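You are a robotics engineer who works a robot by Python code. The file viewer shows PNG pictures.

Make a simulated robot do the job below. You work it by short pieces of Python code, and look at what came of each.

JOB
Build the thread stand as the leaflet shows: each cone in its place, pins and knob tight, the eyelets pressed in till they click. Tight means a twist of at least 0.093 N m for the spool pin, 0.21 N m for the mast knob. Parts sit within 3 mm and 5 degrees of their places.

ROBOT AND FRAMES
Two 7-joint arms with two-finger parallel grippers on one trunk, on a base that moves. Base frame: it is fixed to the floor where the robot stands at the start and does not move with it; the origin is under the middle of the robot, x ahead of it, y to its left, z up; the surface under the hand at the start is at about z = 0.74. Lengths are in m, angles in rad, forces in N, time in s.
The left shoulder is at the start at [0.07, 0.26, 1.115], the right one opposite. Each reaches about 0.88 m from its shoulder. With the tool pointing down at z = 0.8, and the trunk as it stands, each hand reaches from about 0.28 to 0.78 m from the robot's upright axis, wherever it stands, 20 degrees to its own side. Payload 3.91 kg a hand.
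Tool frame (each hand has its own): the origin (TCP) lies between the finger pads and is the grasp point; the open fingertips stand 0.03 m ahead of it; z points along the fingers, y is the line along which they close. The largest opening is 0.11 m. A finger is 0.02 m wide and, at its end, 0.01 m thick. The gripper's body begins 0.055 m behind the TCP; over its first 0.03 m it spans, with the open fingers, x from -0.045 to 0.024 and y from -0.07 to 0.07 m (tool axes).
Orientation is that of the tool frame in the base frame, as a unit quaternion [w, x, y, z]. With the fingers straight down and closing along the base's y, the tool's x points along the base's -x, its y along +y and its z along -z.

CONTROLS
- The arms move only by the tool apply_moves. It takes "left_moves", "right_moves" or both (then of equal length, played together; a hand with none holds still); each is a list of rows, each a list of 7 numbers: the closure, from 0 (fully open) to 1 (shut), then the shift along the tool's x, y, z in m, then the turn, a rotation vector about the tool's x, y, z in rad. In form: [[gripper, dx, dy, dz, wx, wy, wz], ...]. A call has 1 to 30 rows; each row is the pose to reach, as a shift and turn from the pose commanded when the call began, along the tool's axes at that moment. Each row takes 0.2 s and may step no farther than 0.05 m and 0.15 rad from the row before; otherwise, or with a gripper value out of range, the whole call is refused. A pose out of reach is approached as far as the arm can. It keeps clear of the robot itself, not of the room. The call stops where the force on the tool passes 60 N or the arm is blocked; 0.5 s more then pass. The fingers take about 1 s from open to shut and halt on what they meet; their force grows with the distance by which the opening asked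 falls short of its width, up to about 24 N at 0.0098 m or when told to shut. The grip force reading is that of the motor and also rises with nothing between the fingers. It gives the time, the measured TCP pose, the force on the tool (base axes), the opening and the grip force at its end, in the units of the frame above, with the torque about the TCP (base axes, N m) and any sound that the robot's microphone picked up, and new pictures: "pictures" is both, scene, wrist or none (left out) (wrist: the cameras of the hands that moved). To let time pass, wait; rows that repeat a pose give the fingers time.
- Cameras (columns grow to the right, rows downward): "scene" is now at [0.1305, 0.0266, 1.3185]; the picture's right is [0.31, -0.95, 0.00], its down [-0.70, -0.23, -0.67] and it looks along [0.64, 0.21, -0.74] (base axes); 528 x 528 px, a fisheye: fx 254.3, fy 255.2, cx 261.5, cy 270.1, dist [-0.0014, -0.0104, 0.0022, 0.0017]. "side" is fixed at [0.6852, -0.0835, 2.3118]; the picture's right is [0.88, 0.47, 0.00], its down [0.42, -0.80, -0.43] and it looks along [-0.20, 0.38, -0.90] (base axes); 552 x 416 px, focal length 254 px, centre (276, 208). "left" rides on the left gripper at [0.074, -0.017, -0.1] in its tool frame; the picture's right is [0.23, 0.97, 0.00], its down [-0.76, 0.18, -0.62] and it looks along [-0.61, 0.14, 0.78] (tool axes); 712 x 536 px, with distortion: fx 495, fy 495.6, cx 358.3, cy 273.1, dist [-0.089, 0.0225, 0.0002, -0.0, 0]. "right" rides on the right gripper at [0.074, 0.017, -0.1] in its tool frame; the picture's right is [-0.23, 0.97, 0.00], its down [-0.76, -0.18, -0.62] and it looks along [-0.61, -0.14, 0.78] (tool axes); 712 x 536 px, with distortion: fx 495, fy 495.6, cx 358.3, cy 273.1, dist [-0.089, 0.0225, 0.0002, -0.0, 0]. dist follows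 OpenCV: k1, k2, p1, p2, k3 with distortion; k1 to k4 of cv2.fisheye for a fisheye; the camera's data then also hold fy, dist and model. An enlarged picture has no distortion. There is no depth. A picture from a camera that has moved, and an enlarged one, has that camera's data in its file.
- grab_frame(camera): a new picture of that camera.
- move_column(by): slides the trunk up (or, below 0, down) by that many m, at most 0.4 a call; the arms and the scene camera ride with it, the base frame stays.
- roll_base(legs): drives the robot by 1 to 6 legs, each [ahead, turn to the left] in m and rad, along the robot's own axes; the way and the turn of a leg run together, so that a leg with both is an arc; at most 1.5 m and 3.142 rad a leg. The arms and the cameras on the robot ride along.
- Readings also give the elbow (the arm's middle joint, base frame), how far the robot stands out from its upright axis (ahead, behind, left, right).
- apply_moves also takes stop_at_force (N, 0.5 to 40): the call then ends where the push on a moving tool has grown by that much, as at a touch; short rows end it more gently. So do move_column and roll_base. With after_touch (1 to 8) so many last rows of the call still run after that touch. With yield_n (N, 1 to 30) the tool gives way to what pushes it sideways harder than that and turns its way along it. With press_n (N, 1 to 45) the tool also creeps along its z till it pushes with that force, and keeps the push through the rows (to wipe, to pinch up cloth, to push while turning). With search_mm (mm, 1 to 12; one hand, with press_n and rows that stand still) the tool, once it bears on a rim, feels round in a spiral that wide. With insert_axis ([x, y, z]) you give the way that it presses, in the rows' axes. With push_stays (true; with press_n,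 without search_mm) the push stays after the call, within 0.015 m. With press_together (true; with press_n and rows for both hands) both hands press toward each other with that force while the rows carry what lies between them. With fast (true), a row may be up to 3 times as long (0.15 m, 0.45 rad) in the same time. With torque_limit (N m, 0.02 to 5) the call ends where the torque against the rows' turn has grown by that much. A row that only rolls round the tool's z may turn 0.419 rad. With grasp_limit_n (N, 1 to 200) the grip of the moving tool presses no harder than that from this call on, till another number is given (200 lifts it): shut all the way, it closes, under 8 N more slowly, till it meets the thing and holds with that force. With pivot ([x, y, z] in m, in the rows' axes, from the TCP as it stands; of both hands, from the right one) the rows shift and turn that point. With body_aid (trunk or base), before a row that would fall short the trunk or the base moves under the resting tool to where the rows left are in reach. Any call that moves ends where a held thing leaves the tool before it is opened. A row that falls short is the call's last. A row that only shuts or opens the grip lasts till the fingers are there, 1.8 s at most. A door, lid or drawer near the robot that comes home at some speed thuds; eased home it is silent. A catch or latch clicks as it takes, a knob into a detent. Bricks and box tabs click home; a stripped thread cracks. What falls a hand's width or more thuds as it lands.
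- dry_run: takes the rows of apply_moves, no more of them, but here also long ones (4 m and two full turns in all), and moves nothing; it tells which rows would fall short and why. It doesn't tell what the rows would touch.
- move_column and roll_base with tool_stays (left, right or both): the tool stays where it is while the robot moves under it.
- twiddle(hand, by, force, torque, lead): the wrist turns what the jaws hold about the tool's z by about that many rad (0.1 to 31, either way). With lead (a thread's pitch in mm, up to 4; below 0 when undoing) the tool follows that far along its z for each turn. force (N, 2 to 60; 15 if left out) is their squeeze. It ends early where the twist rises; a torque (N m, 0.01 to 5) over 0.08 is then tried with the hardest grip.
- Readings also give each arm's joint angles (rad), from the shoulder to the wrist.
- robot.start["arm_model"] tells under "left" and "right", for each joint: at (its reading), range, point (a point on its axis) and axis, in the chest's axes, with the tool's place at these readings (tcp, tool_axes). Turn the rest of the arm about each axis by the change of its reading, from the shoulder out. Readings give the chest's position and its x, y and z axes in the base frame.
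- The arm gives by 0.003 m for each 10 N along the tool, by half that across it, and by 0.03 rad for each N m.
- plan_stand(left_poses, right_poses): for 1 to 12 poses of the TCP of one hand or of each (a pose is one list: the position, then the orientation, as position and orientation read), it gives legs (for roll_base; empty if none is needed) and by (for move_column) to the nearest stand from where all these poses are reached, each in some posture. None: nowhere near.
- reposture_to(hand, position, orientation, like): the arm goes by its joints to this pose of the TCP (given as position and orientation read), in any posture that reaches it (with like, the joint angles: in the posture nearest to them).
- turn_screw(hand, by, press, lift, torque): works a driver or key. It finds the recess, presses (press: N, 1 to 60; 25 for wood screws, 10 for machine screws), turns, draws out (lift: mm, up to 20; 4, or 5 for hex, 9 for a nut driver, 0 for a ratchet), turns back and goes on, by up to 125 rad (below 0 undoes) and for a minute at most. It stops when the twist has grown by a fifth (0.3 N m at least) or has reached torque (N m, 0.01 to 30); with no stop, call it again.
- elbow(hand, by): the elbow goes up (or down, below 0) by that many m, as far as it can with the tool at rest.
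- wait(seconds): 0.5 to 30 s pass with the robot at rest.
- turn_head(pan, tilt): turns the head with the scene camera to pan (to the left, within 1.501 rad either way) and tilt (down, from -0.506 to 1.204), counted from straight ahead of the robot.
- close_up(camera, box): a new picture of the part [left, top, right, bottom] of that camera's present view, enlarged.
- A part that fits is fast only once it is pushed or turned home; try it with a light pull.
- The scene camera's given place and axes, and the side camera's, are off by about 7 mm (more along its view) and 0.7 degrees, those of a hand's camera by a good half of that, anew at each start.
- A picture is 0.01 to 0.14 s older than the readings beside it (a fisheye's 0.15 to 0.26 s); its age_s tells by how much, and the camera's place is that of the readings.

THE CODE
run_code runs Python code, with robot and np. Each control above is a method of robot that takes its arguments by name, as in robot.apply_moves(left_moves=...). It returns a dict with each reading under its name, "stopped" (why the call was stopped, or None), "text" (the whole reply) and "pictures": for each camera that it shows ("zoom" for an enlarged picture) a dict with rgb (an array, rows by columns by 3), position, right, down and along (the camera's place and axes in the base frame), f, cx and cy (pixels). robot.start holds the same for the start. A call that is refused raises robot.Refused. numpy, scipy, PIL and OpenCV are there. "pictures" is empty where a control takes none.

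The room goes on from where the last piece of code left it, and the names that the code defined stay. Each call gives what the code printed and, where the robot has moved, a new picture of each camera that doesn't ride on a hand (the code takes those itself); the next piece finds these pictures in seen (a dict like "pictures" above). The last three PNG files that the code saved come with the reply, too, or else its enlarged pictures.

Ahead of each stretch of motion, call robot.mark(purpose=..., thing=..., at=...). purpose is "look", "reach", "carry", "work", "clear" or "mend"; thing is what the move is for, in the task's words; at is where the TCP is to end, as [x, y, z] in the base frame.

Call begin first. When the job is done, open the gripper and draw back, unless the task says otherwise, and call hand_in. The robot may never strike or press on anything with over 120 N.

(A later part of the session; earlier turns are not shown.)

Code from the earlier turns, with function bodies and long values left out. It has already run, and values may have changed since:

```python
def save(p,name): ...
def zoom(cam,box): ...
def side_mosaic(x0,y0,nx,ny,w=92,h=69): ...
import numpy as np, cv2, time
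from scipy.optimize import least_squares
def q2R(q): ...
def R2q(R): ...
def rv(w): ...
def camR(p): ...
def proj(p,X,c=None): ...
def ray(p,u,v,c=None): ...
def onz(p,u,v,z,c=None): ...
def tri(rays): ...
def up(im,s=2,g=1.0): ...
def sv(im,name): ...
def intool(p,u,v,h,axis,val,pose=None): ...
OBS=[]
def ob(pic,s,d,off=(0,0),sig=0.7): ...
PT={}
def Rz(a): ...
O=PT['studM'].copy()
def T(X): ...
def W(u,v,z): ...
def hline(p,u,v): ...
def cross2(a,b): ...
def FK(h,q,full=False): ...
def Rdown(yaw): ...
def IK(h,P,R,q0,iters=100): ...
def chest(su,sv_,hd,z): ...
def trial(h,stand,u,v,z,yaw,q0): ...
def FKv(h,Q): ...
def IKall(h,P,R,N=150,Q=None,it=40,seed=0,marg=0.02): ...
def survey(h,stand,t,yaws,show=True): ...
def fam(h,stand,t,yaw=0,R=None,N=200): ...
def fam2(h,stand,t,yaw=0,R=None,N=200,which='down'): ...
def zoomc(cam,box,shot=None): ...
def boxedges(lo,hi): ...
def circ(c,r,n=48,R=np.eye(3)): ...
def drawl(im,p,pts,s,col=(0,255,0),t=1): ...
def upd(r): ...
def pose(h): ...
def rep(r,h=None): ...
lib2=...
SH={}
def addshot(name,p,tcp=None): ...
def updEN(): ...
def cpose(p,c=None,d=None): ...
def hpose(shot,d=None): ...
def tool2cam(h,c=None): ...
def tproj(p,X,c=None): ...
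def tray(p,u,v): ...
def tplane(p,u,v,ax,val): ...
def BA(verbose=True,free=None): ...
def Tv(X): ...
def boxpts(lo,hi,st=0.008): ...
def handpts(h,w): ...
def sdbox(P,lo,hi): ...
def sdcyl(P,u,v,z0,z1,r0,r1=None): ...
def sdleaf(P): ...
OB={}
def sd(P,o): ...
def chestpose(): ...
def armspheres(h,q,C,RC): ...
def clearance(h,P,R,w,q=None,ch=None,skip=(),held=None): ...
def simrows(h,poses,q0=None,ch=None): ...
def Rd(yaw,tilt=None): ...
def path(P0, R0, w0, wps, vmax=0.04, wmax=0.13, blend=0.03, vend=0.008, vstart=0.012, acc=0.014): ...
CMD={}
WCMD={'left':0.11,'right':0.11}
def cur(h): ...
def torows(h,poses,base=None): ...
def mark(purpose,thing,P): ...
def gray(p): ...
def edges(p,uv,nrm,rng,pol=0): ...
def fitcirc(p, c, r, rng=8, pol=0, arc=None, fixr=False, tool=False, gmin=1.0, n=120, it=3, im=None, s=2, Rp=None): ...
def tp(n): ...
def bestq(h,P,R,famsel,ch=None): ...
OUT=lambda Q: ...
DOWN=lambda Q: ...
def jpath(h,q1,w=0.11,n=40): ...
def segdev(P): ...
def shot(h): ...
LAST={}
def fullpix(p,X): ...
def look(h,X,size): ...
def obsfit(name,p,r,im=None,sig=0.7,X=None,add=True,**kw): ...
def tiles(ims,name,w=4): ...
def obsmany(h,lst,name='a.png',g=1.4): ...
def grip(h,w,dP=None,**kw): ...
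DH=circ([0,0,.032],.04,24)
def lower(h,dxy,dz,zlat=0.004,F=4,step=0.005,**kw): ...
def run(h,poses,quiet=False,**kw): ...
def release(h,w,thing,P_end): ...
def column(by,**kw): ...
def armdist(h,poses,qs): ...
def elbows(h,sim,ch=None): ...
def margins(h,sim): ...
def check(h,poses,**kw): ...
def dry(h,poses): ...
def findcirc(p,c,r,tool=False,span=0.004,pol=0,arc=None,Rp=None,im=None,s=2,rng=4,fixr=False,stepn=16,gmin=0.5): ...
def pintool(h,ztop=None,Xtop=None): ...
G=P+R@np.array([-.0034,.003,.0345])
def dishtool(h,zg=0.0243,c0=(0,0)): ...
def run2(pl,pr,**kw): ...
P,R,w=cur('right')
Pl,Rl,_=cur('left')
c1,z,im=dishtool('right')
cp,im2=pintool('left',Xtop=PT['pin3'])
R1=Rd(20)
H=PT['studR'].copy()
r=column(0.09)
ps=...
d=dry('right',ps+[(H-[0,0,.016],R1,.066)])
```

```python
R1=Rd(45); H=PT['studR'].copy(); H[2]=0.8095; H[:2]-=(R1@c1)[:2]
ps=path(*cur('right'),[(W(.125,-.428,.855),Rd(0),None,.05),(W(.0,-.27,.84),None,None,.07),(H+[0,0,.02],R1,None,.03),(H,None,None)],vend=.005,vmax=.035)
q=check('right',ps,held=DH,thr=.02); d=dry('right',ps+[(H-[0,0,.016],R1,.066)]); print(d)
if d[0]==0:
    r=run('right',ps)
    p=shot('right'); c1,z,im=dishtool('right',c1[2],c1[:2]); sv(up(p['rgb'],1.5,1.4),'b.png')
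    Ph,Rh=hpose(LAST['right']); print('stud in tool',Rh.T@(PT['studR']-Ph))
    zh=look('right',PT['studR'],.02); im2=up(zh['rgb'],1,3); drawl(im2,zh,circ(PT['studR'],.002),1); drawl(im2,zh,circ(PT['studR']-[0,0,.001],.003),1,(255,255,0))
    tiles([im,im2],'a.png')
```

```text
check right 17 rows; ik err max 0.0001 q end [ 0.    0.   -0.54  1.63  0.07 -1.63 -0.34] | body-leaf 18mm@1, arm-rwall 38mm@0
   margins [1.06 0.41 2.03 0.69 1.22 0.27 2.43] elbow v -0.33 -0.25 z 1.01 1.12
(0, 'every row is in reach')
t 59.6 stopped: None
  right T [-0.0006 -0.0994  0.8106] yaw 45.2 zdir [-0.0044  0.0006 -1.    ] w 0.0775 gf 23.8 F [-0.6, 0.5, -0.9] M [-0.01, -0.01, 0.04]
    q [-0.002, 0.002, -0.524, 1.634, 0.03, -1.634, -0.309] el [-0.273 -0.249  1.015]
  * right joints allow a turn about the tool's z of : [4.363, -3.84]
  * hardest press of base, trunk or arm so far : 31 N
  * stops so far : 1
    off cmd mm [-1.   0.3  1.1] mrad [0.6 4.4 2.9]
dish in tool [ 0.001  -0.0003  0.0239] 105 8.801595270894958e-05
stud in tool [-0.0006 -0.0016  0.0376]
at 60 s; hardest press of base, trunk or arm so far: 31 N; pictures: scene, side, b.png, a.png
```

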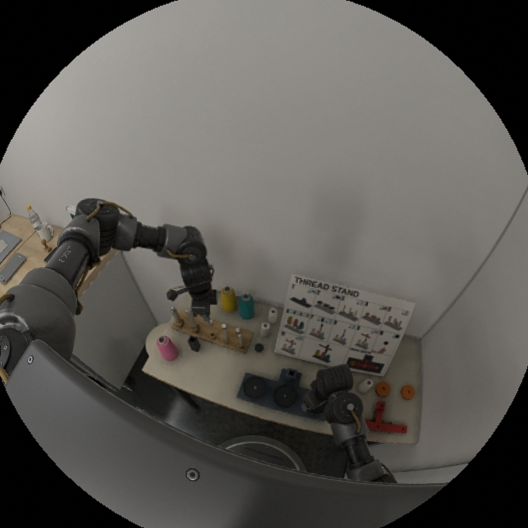

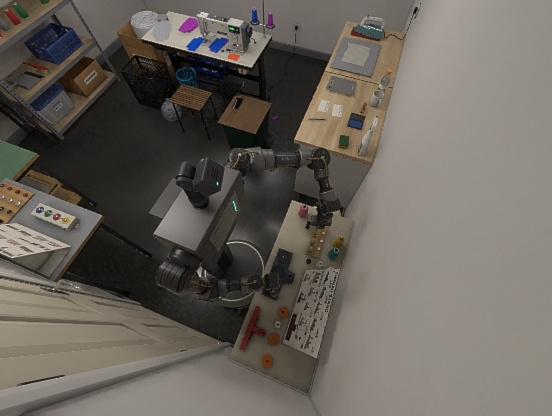

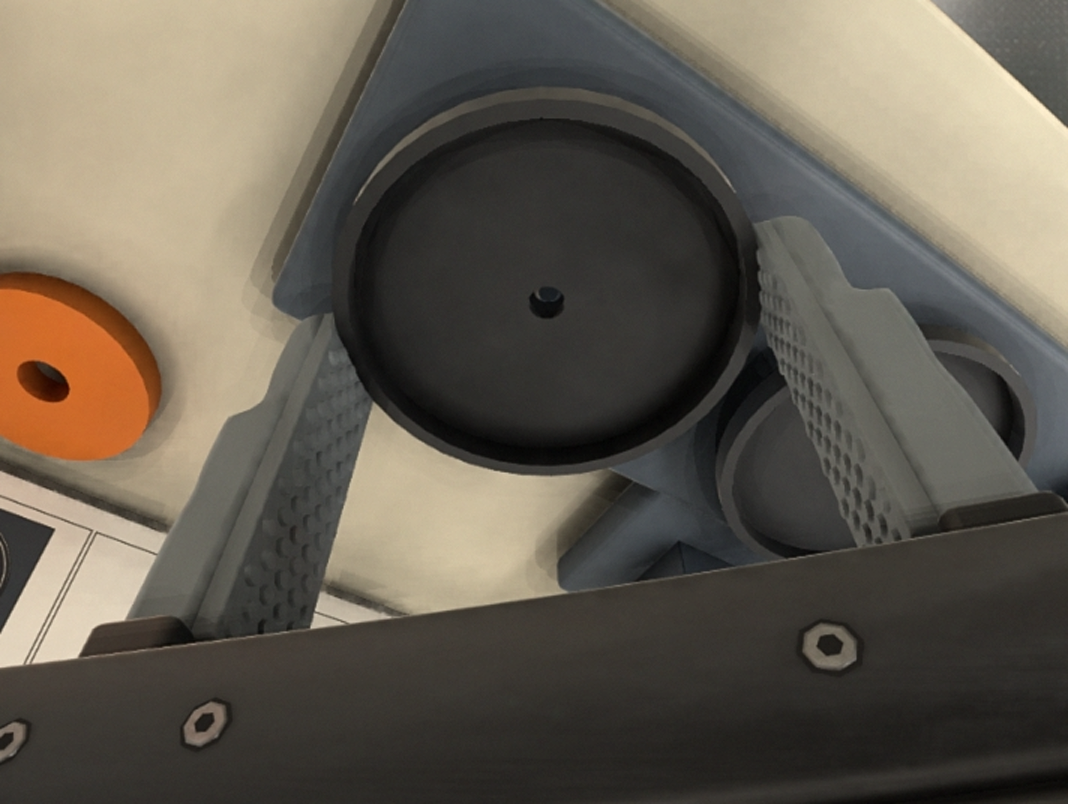

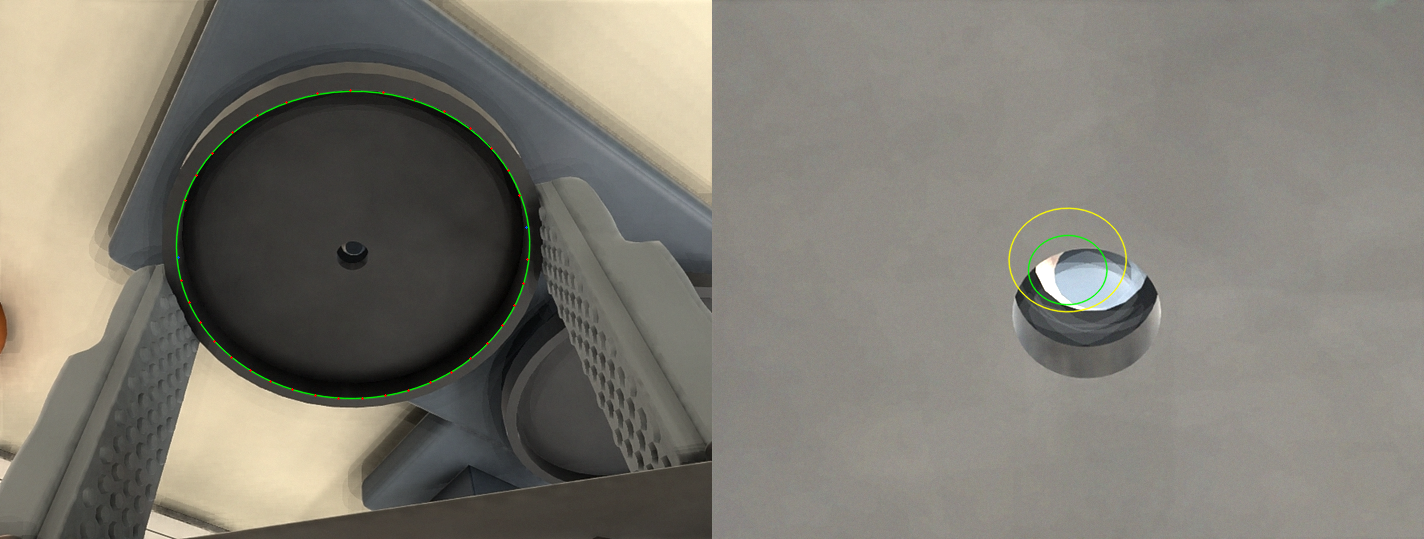

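```python
Xs=onz(zh,1094-712,259.5,PT['studR'][2]-.001); print(T(Xs)); uv=proj(zh,Xs+[0,0,.001]); OBS.append(('studR',zh,uv[0],uv[1],3))
obsmany('right',[('pad1',.007,dict(rng=25))],'b.png')
BA(); print(SH[LAST['right']]['d'])
Ph,Rh=hpose(LAST['right']); c1,z,im=dishtool('right',c1[2],c1[:2])
Xs=onz(zh,uv[0],uv[1],PT['studR'][2]); dw=Xs-(Ph+Rh@(c1+[0,0,.007])); print(dw,Rh.T@(Xs-Ph))
r=lower('right',dw,0.0195,zlat=0.003)
p=shot('right'); Ph,Rh=hpose(LAST['right']); print(T(Ph)); obsmany('right',[('studR',.002,dict(pol=0,rng=25))])
```

```text
[-0.0008 -0.0995  0.7721]
pad1 d mm [-1.22  1.67  0.  ] r 7.10 n 120 e 0.023
cost 56.5 n 196 ft [0.0094 0.0279]
scene [ 0.0002  0.002   0.0097  0.0114  0.0125 -0.0127] +- [0.0009 0.0015 0.0015 0.0016 0.0015 0.0012]
side [ 0.0048  0.0054  0.0074  0.007   0.0073 -0.0076] +- [0.004  0.0034 0.0021 0.0022 0.0025 0.0012]
left [ 0.0012 -0.0003 -0.0043 -0.0093 -0.0006  0.001 ] +- [0.0003 0.0011 0.0014 0.0014 0.0013 0.0011]
right [-0.0012 -0.0031  0.0051  0.0006 -0.0053  0.0027] +- [0.0002 0.0011 0.0014 0.0013 0.0012 0.001 ]
[-0.0007  0.0003 -0.0003 -0.0003 -0.001  -0.0002]
dish in tool [ 0.0009 -0.0004  0.0239] 104 9.504358560248041e-05
[ 0.0012  0.0015 -0.0068] [-0.001  -0.0004  0.0377]
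t 61.5 stopped: stopped in row 6 (right hand): the force on the tool changed by as much as was asked; the commanded pose now lies on the row's line, as far along as the tool got
  right T [ 0.0007 -0.0979  0.7947] yaw 45.2 zdir [-0.0057 -0.0019 -1.    ] w 0.0775 gf 24.3 F [0.5, 0.7, 0.7] M [0.02, -0.04, -0.01]
    q [0.005, -0.003, -0.52, 1.569, 0.026, -1.58, -0.311] el [-0.273 -0.25   1.013]
  * right joints allow a turn about the tool's z of : [2.618, -4.014]
  * hardest press of base, trunk or arm so far : 31 N
  * stops so far : 1
    off cmd mm [-1.1  0.4  4.7] mrad [-1.9  5.7  2.9]
[ 0.0006 -0.0983  0.7949]
studR d mm [-0.99  1.16  0.  ] r 2.94 n 79 e 0.032
at 61 s; hardest press of base, trunk or arm so far: 31 N; pictures: scene, side, b.png, a.png
```

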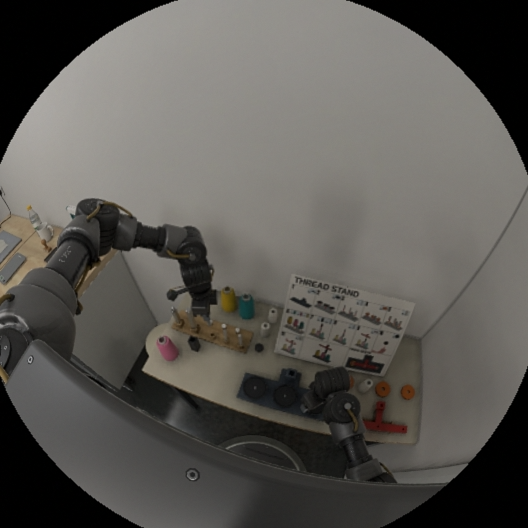

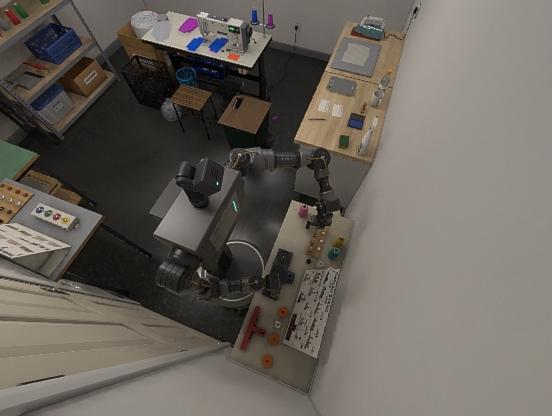

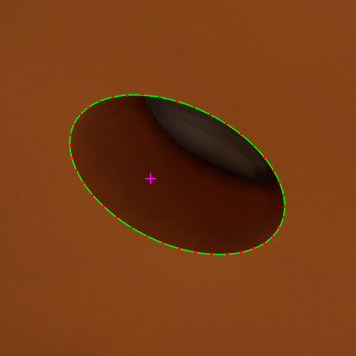

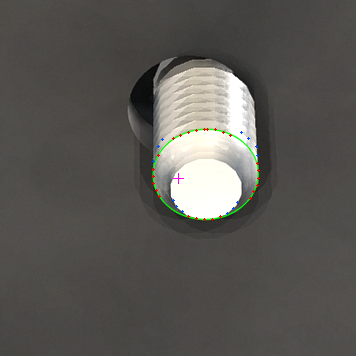

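```python
OBS.pop()
zz=look('right',PT['studR'],.03); c,rr,n,e=findcirc(zz,PT['studR'],.002,span=.003,arc=(180,110)); print(T(c),rr,n); uv=proj(zz,c); OBS.append(('studR',zz,uv[0],uv[1],1.5))
print(list(SH))
src=lib2[lib2.index('def BA('):]
src=src.replace("def unpack(x): return x[:24].reshape(4,6),x[24:26],x[26:26+6*ns].reshape(ns,6),x[26+6*ns:].reshape(-1,3)","ep=np.array([SH[s].get('ep',0) for s in shots])\n    def unpack(x): return x[:24].reshape(4,6),x[24:26],x[26:26+6*ns].reshape(ns,6),x[26+6*ns:-6].reshape(-1,3)")
src=src.replace("        o=o+np.einsum('nij,nj->ni',R,C[Sc,:3])","        E=np.r_[[[0,0,0]],x[-6:].reshape(2,3)][ep]; RE=rv(np.c_[0*E[:,:2],E[:,2]]); o=O+np.einsum('nij,nj->ni',RE,o-O)+np.c_[E[:,:2],0*E[:,0]]; R=RE@R\n        o=o+np.einsum('nij,nj->ni',R,C[Sc,:3])")
src=src.replace("(X[ea,2]-X[eb,2])/.0002]","(X[ea,2]-X[eb,2])/.0002,x[-6:]/[.002,.002,.003,.002,.002,.003]]")
src=src.replace("np.array([X0[n] for n in names]).ravel()]","np.array([X0[n] for n in names]).ravel(),EP]")
src=src.replace("FT[:]=ft","FT[:]=ft; EP[:]=s.x[-6:]").replace("print('cost %.1f'%s.cost,'n',len(obs),'ft',ft)","print('cost %.1f'%s.cost,'n',len(obs),'ft',ft,'EP',EP,sd[-6:])").replace("[.0004]*3+[.001]*3","[.0006]*3+[.0013]*3")
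EP=np.zeros(6); exec(src)
_cpose=cpose
def cpose(p,c=None,d=None):
    o,R=_cpose(p,c,d); e=SH[p['shot']].get('ep',0)
    if e: E=EP[3*e-3:3*e]; o=O+Rz(E[2])@(o-O)+[E[0],E[1],0]; R=Rz(E[2])@R
    return o,R
names=list(SH); k=names.index([n for n in names if n.startswith('right')][2])
for i,n in enumerate(names):
    if n in('scene0','left0','right0'): SH[n]['ep']=2
    elif n!='side0' and i<k: SH[n]['ep']=1
print({n:SH[n].get('ep',0) for n in names})
shot('scene')
for nm,r_ in [('pad1',.007),('pad2',.007),('holdR',.007),('armL',.0043),('armM',.0043),('coneP',.011),('hold1',.007)]:
    zz=look('scene',PT[nm],.05); obsfit(nm,zz,r_,rng=4,sig=.4)
BA()
for n in ['studL','studM','studR','pin1','pad1','pad3','dishC']: print(n,tp(n))
```

```text
[-0.0003 -0.0984  0.7735] 0.001993888097732075 60
['side0', 'scene0', 'scene1', 'left0', 'right0', 'left1', 'right1', 'left2', 'left3', 'scene4', 'left5', 'left6', 'left7', 'left8', 'left9', 'left10', 'left11', 'left12', 'left13', 'left14', 'left15', 'right16', 'left17', 'right18', 'right19', 'left20', 'right21', 'right22']
{'side0': 0, 'scene0': 2, 'scene1': 1, 'left0': 2, 'right0': 2, 'left1': 1, 'right1': 1, 'left2': 1, 'left3': 1, 'scene4': 1, 'left5': 1, 'left6': 1, 'left7': 1, 'left8': 1, 'left9': 1, 'left10': 1, 'left11': 1, 'left12': 1, 'left13': 1, 'left14': 1, 'left15': 1, 'right16': 0, 'left17': 0, 'right18': 0, 'right19': 0, 'left20': 0, 'right21': 0, 'right22': 0}
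pad1 d mm [0.87 1.44 0.  ] r 9.64 n 33 e 0.459
pad2 d mm [-0.91  0.27  0.  ] r 6.94 n 120 e 0.045
holdR d mm [-0.53  0.48  0.  ] r 6.98 n 120 e 0.049
armL d mm [1.14 0.34 0.  ] r 3.86 n 93 e 0.535
armM d mm [-0.73  0.27  0.  ] r 4.15 n 120 e 0.081
coneP d mm [-0.47  1.45  0.  ] r 10.81 n 120 e 0.043
hold1 d mm [-0.59  1.02  0.  ] r 7.01 n 120 e 0.046
cost 67.0 n 204 ft [0.0094 0.0279] EP [-0.0006  0.0018  0.     -0.0007  0.0013 -0.0001] [0.0006 0.0007 0.0013 0.0007 0.0007 0.0014]
scene [ 0.0001  0.0024  0.0094  0.0119  0.0129 -0.0128] +- [0.001  0.0015 0.0015 0.0015 0.0015 0.0012]
side [ 0.0048  0.0029  0.0065  0.0063  0.0074 -0.0077] +- [0.0041 0.0035 0.0022 0.0022 0.0025 0.0016]
left [ 0.0012 -0.0004 -0.004  -0.0095 -0.0008  0.001 ] +- [0.0003 0.0011 0.0014 0.0017 0.0017 0.0014]
right [-0.0011 -0.0033  0.0052 -0.0001 -0.0056  0.0024] +- [0.0003 0.0011 0.0014 0.0017 0.0016 0.0011]
res pad1 scene23 [0.7452 1.347 ]
res armL scene23 [-0.3537  1.5456]
studL [-0.0001  0.1012  0.773 ]
studM [-0.0002  0.0011  0.7729]
studR [-0.0002 -0.0989  0.773 ]
pin1 [0.1387 0.2002 0.8329]
pad1 [ 0.1066 -0.1944  0.7486]
pad3 [ 0.1085 -0.4485  0.7486]
dishC [ 0.2543 -0.4313  0.7424]
at 61 s; hardest press of base, trunk or arm so far: 31 N; pictures: 240_zoom.png, 241_zoom.png, 242_zoom.png
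```

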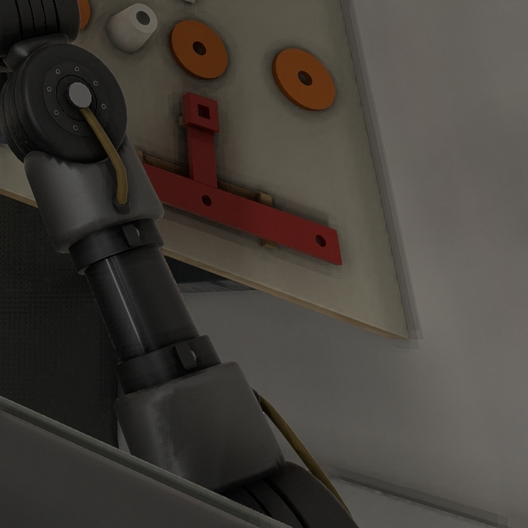

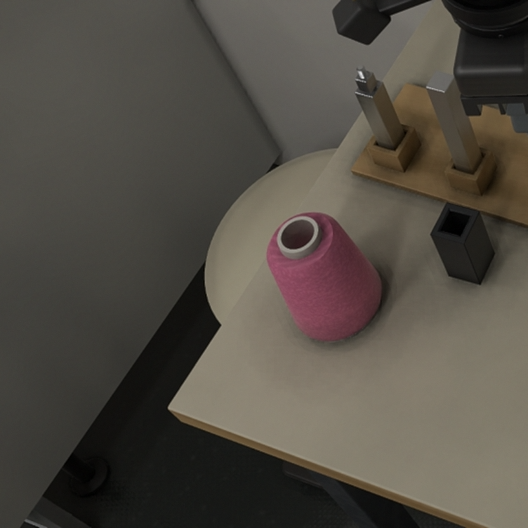

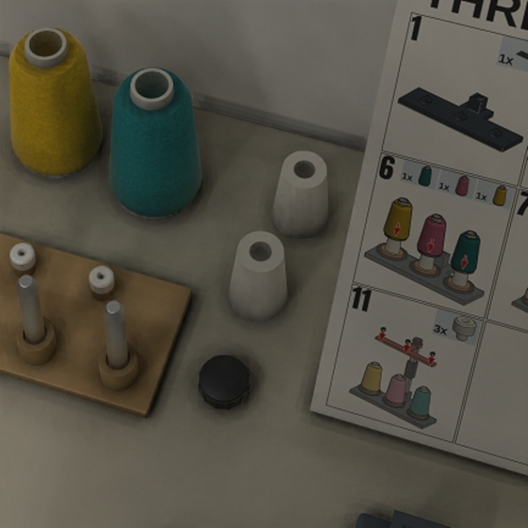

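```python
OBS[:]=[o for o in OBS if not(o[1]['shot']=='scene23' and o[0] in('pad1','armL'))]; BA(False)
for n,o in list(OB.items()):
    if o[0]=='cyl' and n in PT: OB[n]=('cyl',tp(n)[0],tp(n)[1])+o[3:]
for k in 'LMR': OB['dish'+k]=('cyl',*tp('stud'+k)[:2],.76,.7695,.04,.04)
P0,R0,_=cur('right'); Hv=np.array([*PT['pad3'][:2],0.81])
pr=path(P0,R0,.09,[(P0+[0,0,.05],None,.09,.04),(W(.03,-.33,.845),Rd(-35),None,.06),(Hv+[0,0,.02],Rd(-88),0.078,.03),(Hv,None,None)],vmax=.04,wmax=.145)
qr=check('right',pr,thr=.025); print(np.array([q for q,e in simrows('right',pr)])[::2].round(2)); print(dry('right',pr))
PINB=.0805; PH=np.r_[circ([0,0,PINB],.006,8),circ([0,0,.05],.006,8)]
R1=Rd(-85); H=PT['studR'].copy(); H[2]=.773+PINB+.006; H[:2]-=(R1@[.0006,0,0])[:2]
pl=path(*cur('left'),[(W(.05,.2,.91),None,None,.08),(H+[0,0,.025],R1,None,.03),(H,None,None)],vend=.005,vmax=.035)
ql=check('left',pl,held=PH,thr=.025); print(dry('left',pl),len(pl),len(pr))
```

```text
check right 19 rows; ik err max 0.0000 q end [ 0.34  0.07  0.33  1.17  0.72 -1.51  0.47] | finger-dishR 10mm@0, finger-redarm 15mm@18, finger-dishM 19mm@0, arm-rwall 20mm@18, finger-plate 24mm@0
   margins [1.11 0.4  2.02 0.72 0.72 0.26 2.52] elbow v -0.31 -0.25 z 1.01 1.05
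[[ 0.01 -0.   -0.53  1.62  0.06 -1.62 -0.26]
 [ 0.    0.03 -0.53  1.74  0.16 -1.73 -0.11]
 [-0.02  0.06 -0.41  1.79  0.26 -1.75 -0.03]
 [-0.04  0.07 -0.27  1.79  0.35 -1.75  0.02]
 [-0.03  0.08 -0.13  1.77  0.43 -1.75  0.08]
 [ 0.02  0.08 -0.01  1.7   0.52 -1.74  0.15]
 [ 0.1   0.09  0.07  1.59  0.6  -1.72  0.26]
 [ 0.2   0.1   0.16  1.44  0.68 -1.67  0.37]
 [ 0.3   0.1   0.24  1.28  0.74 -1.6   0.46]
 [ 0.34  0.07  0.33  1.17  0.72 -1.51  0.47]]
(0, 'every row is in reach')
 check left 16 rows; ik err max 0.0000 q end [ 1.12 -0.31 -2.02  1.2  -1.13 -0.29  1.65] | held-studR 6mm@15, held-dishR 9mm@15, held-pin2 22mm@1, held-plate 25mm@15
   margins [1.61 0.09 0.54 0.69 0.28 1.61 1.23] elbow v 0.11 0.46 z 1.23 1.31
(12, 'left hand would fall short: row 12, 13, 14, 15, 16 (row 12: the arm would meet the other arm; short by 0.029 m and 0.017 rad; the last pose is in reach with the trunk moved by -0.2 m; with body_aid the robot looks for a place from which the rows are in reach)') 16 19
at 61 s; hardest press of base, trunk or arm so far: 31 N; pictures: scene, side
```

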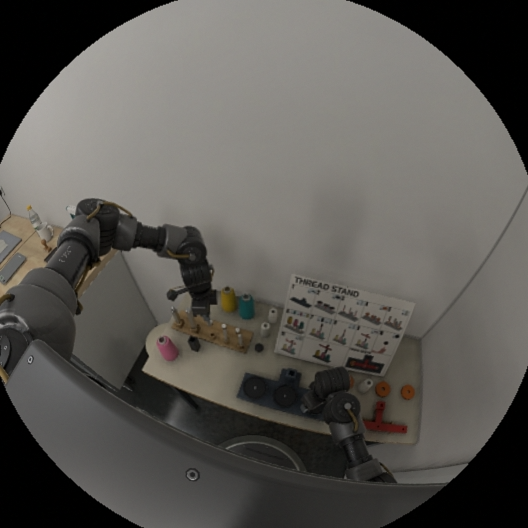

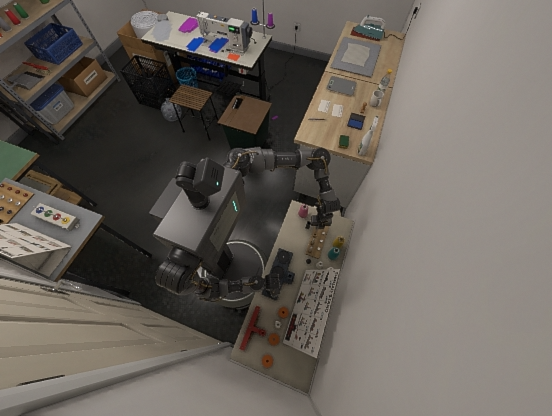

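```python
def pad_rows(h,ps,n,front=True):
    k=n-len(ps); return ([cur(h)]*k+ps) if front else (ps+[ps[-1]]*k)
pl2=pad_rows('left',pl,len(pr))
t=robot.dry_run(left_moves=torows('left',pl2),right_moves=torows('right',pr))['text']; print(t)
print([round(float(np.linalg.norm(a[0]-b[0])),2) for a,b in zip(pl2,pr)])
if 'every row' in t:
    mark('clear','third black dish',P0+[0,0,.05]); r=grip('right',0.09,quiet=True)
    mark('carry','first spool pin',H-[0,0,.008])
    r=run2(pl2,pr)
    p=shot('left'); z=look('left',PT['studR'],.1); sv(up(z['rgb'],2,1.5),'a.png')
    p=shot('right'); sv(up(p['rgb'],1.5,1.3),'b.png')
```

```text
every row is in reach
[0.44, 0.44, 0.45, 0.46, 0.46, 0.46, 0.45, 0.45, 0.45, 0.44, 0.43, 0.42, 0.41, 0.4, 0.38, 0.38, 0.37, 0.37, 0.37]
t 66.5 stopped: None
  left T [-0.0029 -0.0987  0.8609] yaw -85.1 zdir [-0.0029 -0.0028 -1.    ] w 0.0113 gf 23.8 F [0.2, 0.3, 0.2] M [0.01, 0.03, -0.01]
    q [1.121, -0.298, -2.016, 1.22, -1.136, -0.302, 1.649] el [0.018 0.114 1.228]
  right T [ 0.1071 -0.4492  0.8081] yaw -88.0 zdir [ 0.0001  0.0028 -1.    ] w 0.0788 gf 0.0 F [-1.0, 0.3, 0.3] M [-0.02, 0.01, 0.0]
    q [0.339, 0.073, 0.339, 1.176, 0.691, -1.504, 0.483] el [-0.148 -0.302  1.049]
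  * left joints allow a turn about the tool's z of : [4.887, -1.571]
  * right joints allow a turn about the tool's z of : [4.538, -6.283]
  * hardest press of base, trunk or arm so far : 31 N
  * stops so far : 1
at 66 s; hardest press of base, trunk or arm so far: 31 N; pictures: scene, side, a.png, b.png
```

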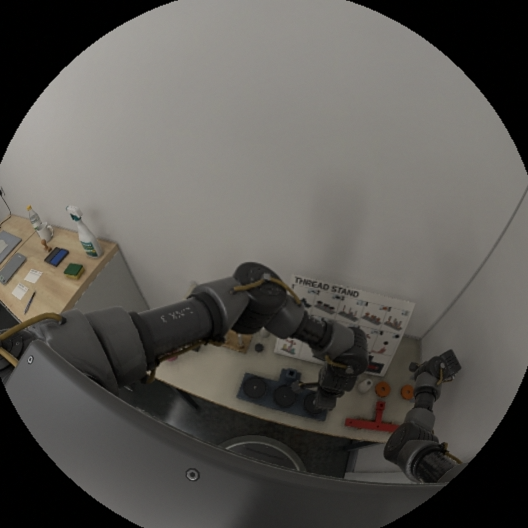

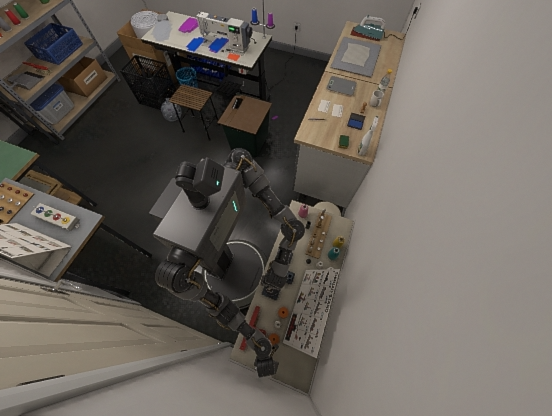

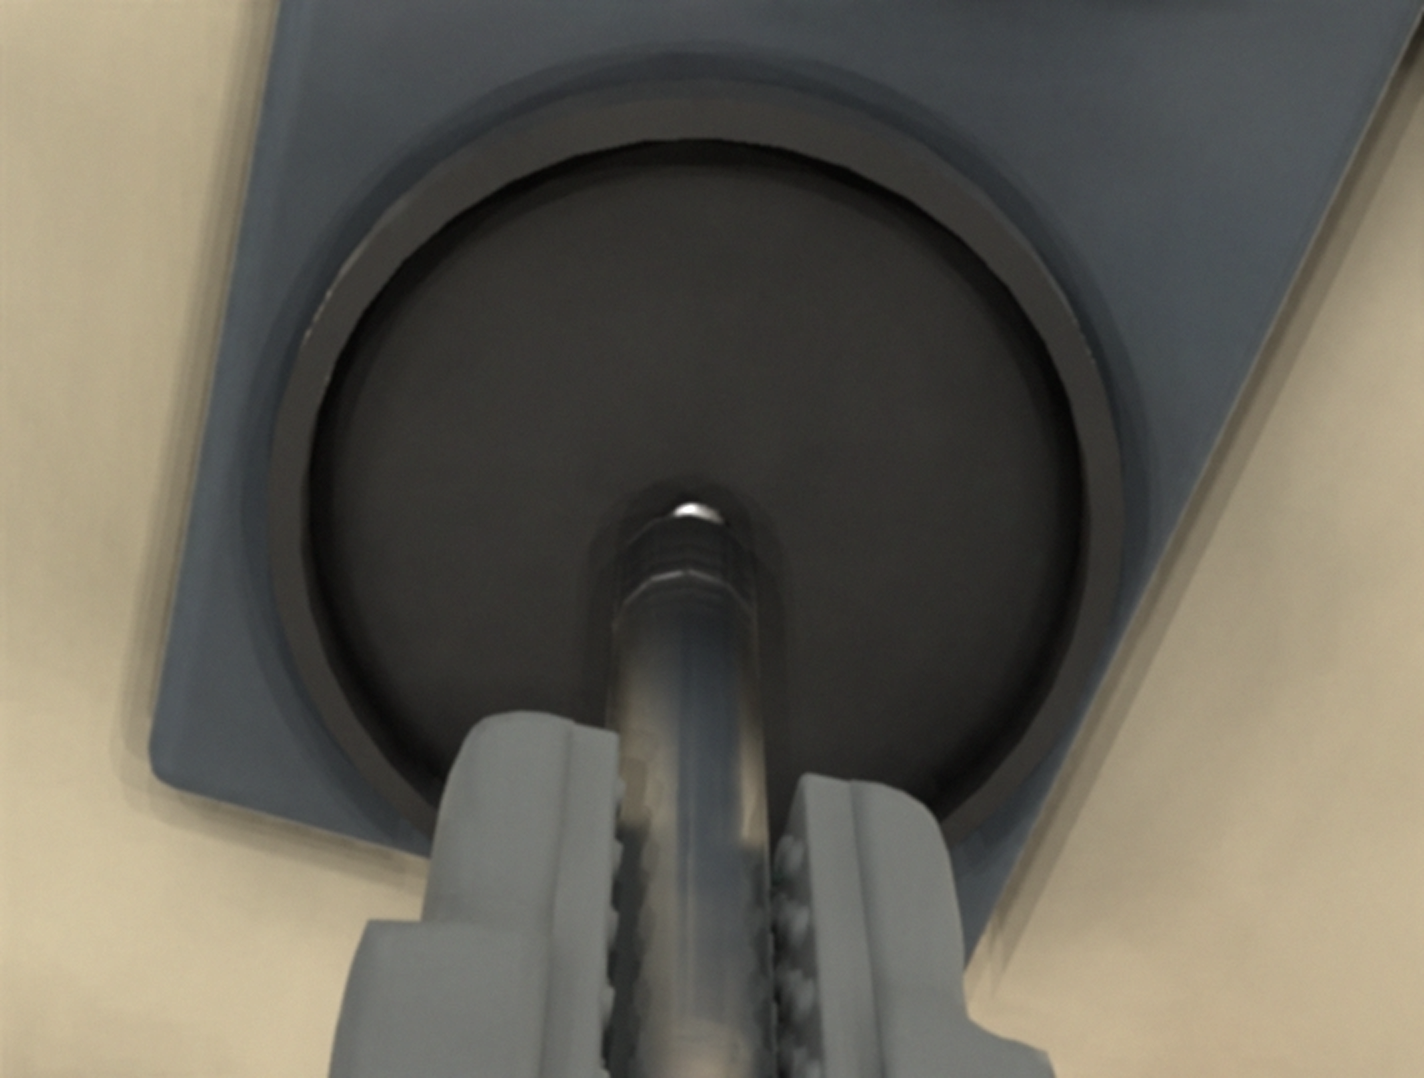

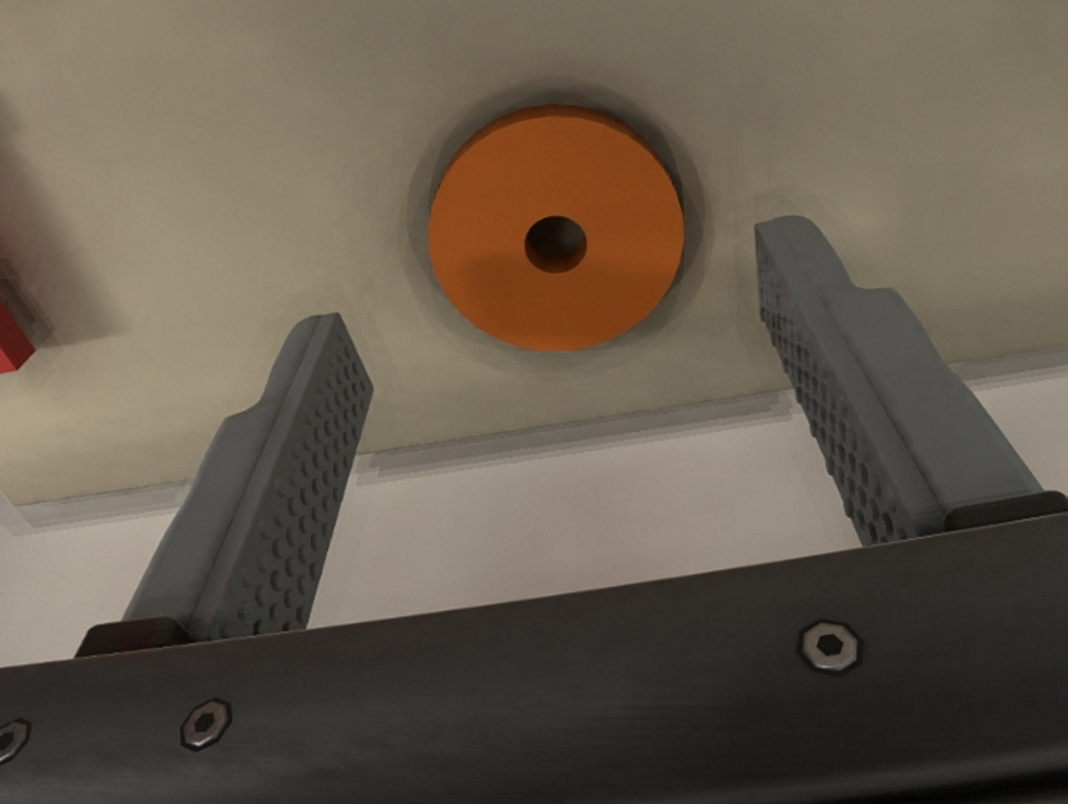

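```python
Ph,Rh=hpose(LAST['left']); print('stud pred',Rh.T@(PT['studR']-Ph))
def seatdish(h,k):
    Ph,Rh=hpose(LAST[h]); X=PT['stud'+k].copy(); X[2]=.7694; z=look(h,X,.1); o=tool2cam(h)[0]; im=up(z['rgb'],1,1.6)
    c,r1,n,e=findcirc(z,Rh.T@(X-Ph),.037,tool=True,pol=1,arc=(0,135),im=im,s=1,Rp=Rh.T@np.diag([1,-1,-1.])); c2=o+(c-o)*.037/r1
    print('dish in tool',c,'by size',c2,n); return c,c2,im
c,c2,im=seatdish('left','R')
zb=look('left',Ph+Rh@[0,0,.075],.03); im2=up(zb['rgb'],2,3.0)
def drawt(im,p,pts,s,col=(0,255,0)):
    uv=tproj(p,np.array(pts))*s-0.5; cv2.polylines(im,[np.round(uv*16).astype(np.int32)],False,col,1,cv2.LINE_AA,4)
sv(im2,'a.png')
shot('scene'); zs=look('scene',PT['studR'],.05); im3=up(zs['rgb'],2,2.2)
cp,im4=pintool('left',ztop=-.006)
sv(im3,'b.png')
```

```text
stud pred [-0.0009  0.0025  0.0883]
dish in tool [-0.0038  0.0016  0.0918] by size [-0.0036  0.0016  0.0914] 59
pin top in tool [ 0.0007 -0.0001 -0.006 ] r 3.854 51
at 66 s; hardest press of base, trunk or arm so far: 31 N; pictures: a.png, b.png
```

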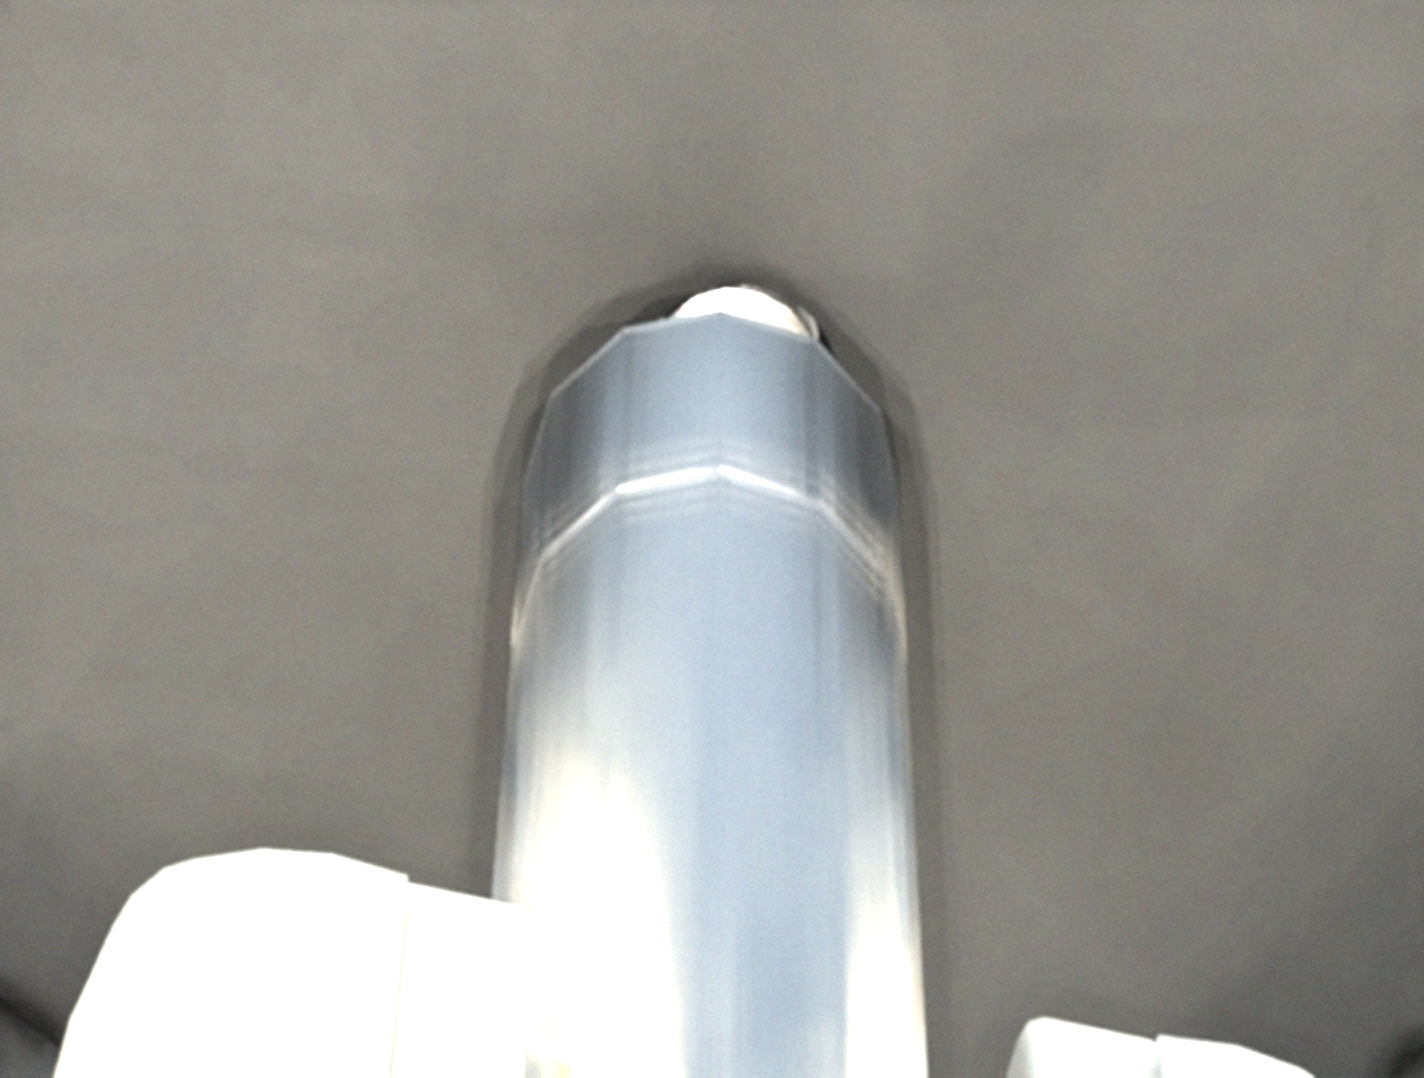

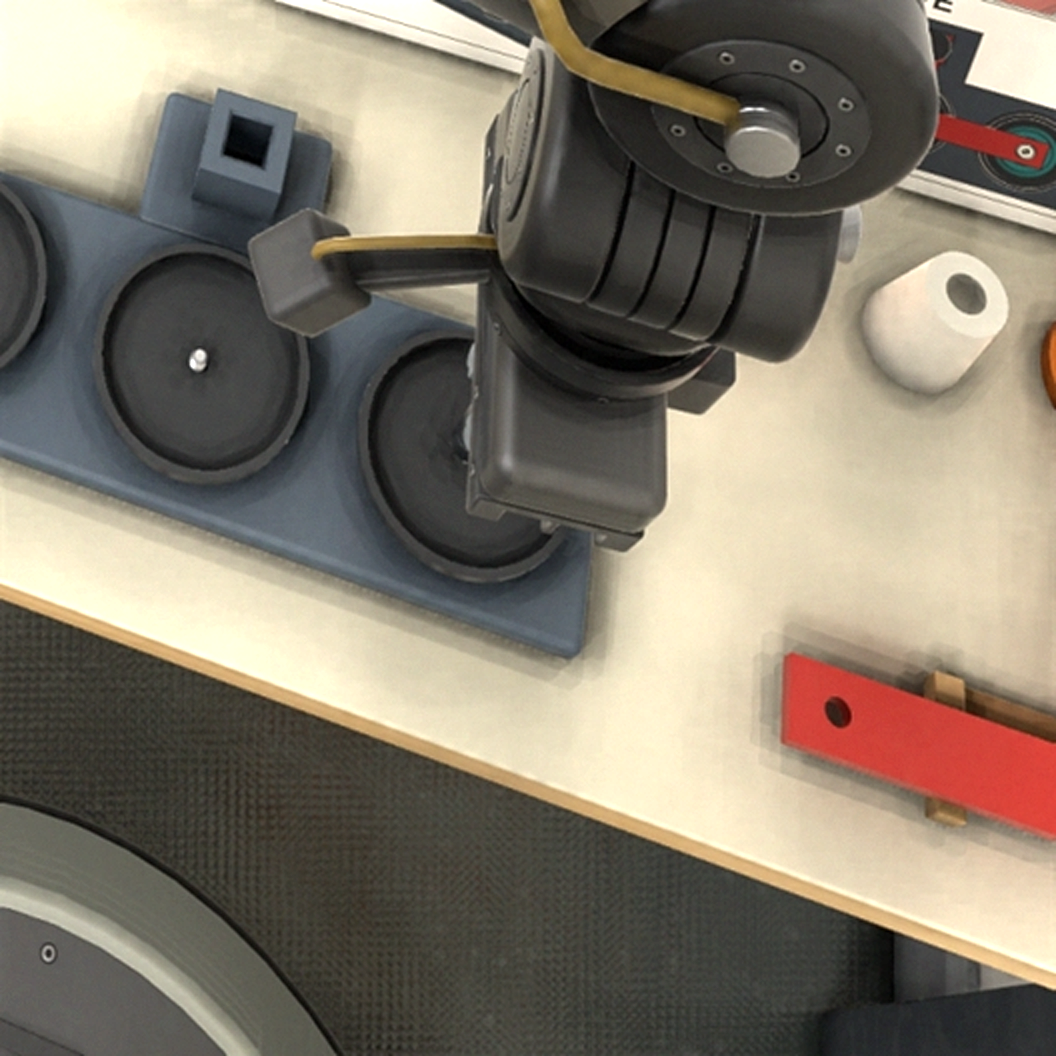

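```python
def ptsfit(p,pts,s,z,r=None,tool=True):
    X=np.array([(tplane(p,u/s,v/s,2,z) if tool else onz(p,u/s,v/s,z)) for u,v in pts])
    c0=X.mean(0)[:2]-[.003,0]
    so=least_squares(lambda x:np.hypot(X[:,0]-x[0],X[:,1]-x[1])-(r or x[2]),[*c0,r or .005],x_scale=1e-3); return so.x,np.abs(so.fun).max()
V=[(551,398),(624,331),(721,313),(817,342),(879,412)]
for zz_ in [.078,.0805,.083]: print(zz_,ptsfit(zb,V,2,zz_),ptsfit(zb,V,2,zz_,.006))
X=np.array([tplane(zb,u/2,v/2,2,.0805) for u,v in V]); print(np.linalg.norm(np.diff(X,axis=0),axis=1))
print('stud',ptsfit(zb,[(672,317),(700,293),(738,286),(780,298),(808,328)],2,.0914+.006,.003))
print('pin top vs rack',PT['pin1'][2]-PT['rackFR'][2])
```

```text
0.078 (array([ 0.0003, -0.0001,  0.0061]), np.float64(4.05107609010762e-05)) (array([ 0.0004, -0.0001,  0.006 ]), np.float64(6.26494736817567e-05))
0.0805 (array([-0.0007,  0.0001,  0.0062]), np.float64(4.1067996110079504e-05)) (array([-0.0005,  0.0001,  0.006 ]), np.float64(8.41309347248782e-05))
0.083 (array([-0.0018,  0.0003,  0.0063]), np.float64(4.162519612855957e-05)) (array([-0.0015,  0.0003,  0.006 ]), np.float64(0.0001057248294558822))
[0.0033 0.0032 0.0033 0.0031]
stud (array([-0.003 ,  0.0014,  0.003 ]), np.float64(5.6018211085337704e-05))
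pin top vs rack 0.08649089157372092
at 66 s; hardest press of base, trunk or arm so far: 31 N; pictures: none, as the robot has not moved
```

```python
dw=Rh@np.array([-.0033,.0014,0])
r=lower('left',dw,0.016,zlat=0.004,F=3,step=.003)
shot('left'); c,c2,im=seatdish('left','R'); Ph,Rh=hpose(LAST['left']); print(T(Ph))
zb=look('left',Ph+Rh@[0,0,.075],.03); im2=up(zb['rgb'],1,2.5); drawt(im2,zb,circ([.0001,0,.0795],.006),1); tiles([im,im2],'a.png')
```

```text
t 67.9 stopped: stopped in row 5 (left hand): the force on the tool changed by as much as was asked; the commanded pose now lies on the row's line, as far along as the tool got
  left T [ 0.0004 -0.1022  0.8544] yaw -85.1 zdir [-0.0029 -0.0028 -1.    ] w 0.0113 gf 23.8 F [0.7, 0.0, -0.1] M [0.03, 0.01, 0.0]
    q [1.107, -0.314, -2.025, 1.168, -1.121, -0.29, 1.618] el [0.017 0.112 1.224]
  * left joints allow a turn about the tool's z of : [4.712, -1.745]
  * hardest press of base, trunk or arm so far : 31 N
  * stops so far : 1
    off cmd mm [-1.2  0.5 10.9] mrad [-2.8  2.9 -2.1]
dish in tool [ 0.0005 -0.0009  0.085 ] by size [ 0.0008 -0.0009  0.0842] 59
[ 0.0014 -0.1021  0.8544]
at 68 s; hardest press of base, trunk or arm so far: 31 N; pictures: scene, side, a.png
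```

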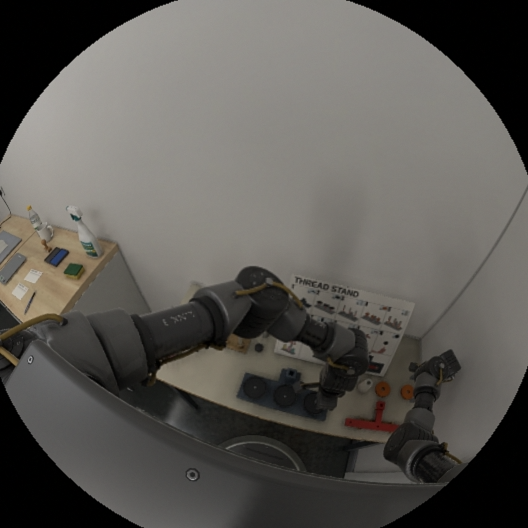

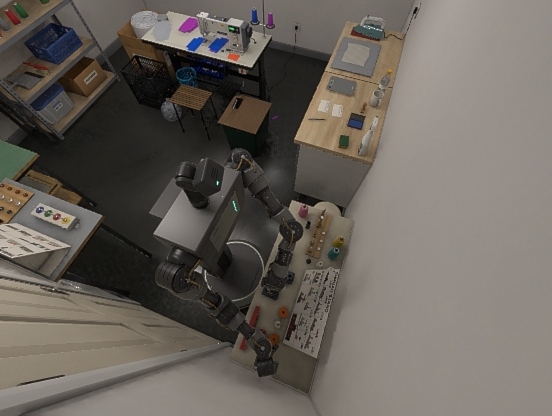

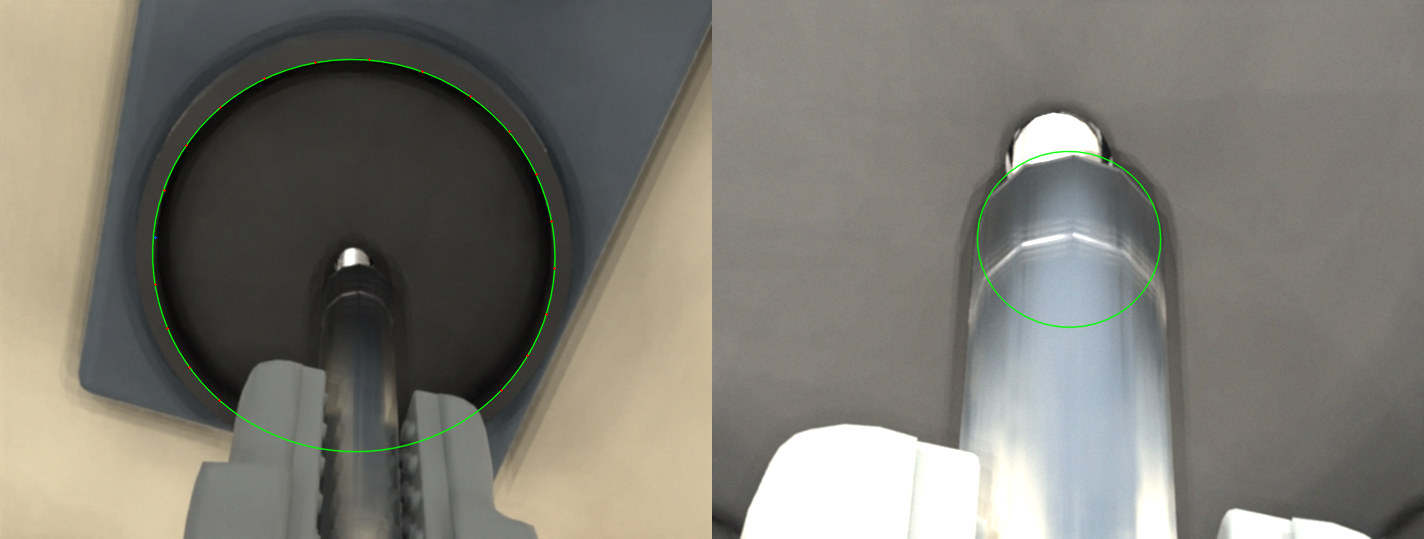

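```python
dw=Rh@np.array([.0010,-.0009,0])
P,R,w=cur('left'); print(T(P))
ps=[(P+dw*[1,1,0],R,w)]+[(P+dw*[1,1,0]-[0,0,.002*(i+1)],R,w) for i in range(5)]
r=run('left',ps,stop_at_force=5)
def pinview(k,name='a.png',zb_=.0805):
    global Ph,Rh,zb
    shot('left'); c,c2,im=seatdish('left',k); Ph,Rh=hpose(LAST['left']); print('hand',T(Ph))
    zb=look('left',Ph+Rh@[0,0,.075],.03); im2=up(zb['rgb'],1,2.5); drawt(im2,zb,circ([0,0,zb_],.006),1); tiles([im,im2],name); return c,c2
c,c2=pinview('R')
```

```text
[ 0.0016 -0.1027  0.8544]
t 69.4 stopped: stopped in row 5 (left hand): the force on the tool changed by as much as was asked; the commanded pose now lies on the row's line, as far along as the tool got
  left T [-0.002  -0.1008  0.8496] yaw -85.1 zdir [-0.0001 -0.0028 -1.    ] w 0.0113 gf 23.9 F [-0.9, -0.4, -0.1] M [0.01, -0.03, -0.01]
    q [1.096, -0.311, -2.03, 1.162, -1.114, -0.297, 1.611] el [0.011 0.111 1.22 ]
  * left joints allow a turn about the tool's z of : [4.712, -1.92]
  * hardest press of base, trunk or arm so far : 31 N
  * stops so far : 1
    off cmd mm [-2.5  1.   5.2] mrad [-2.8  0.1 -2.1]
dish in tool [-0.0015  0.0006  0.0798] by size [-0.0013  0.0006  0.0792] 58
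hand [-0.0012 -0.1006  0.8492]
at 69 s; hardest press of base, trunk or arm so far: 31 N; pictures: scene, side, a.png
```

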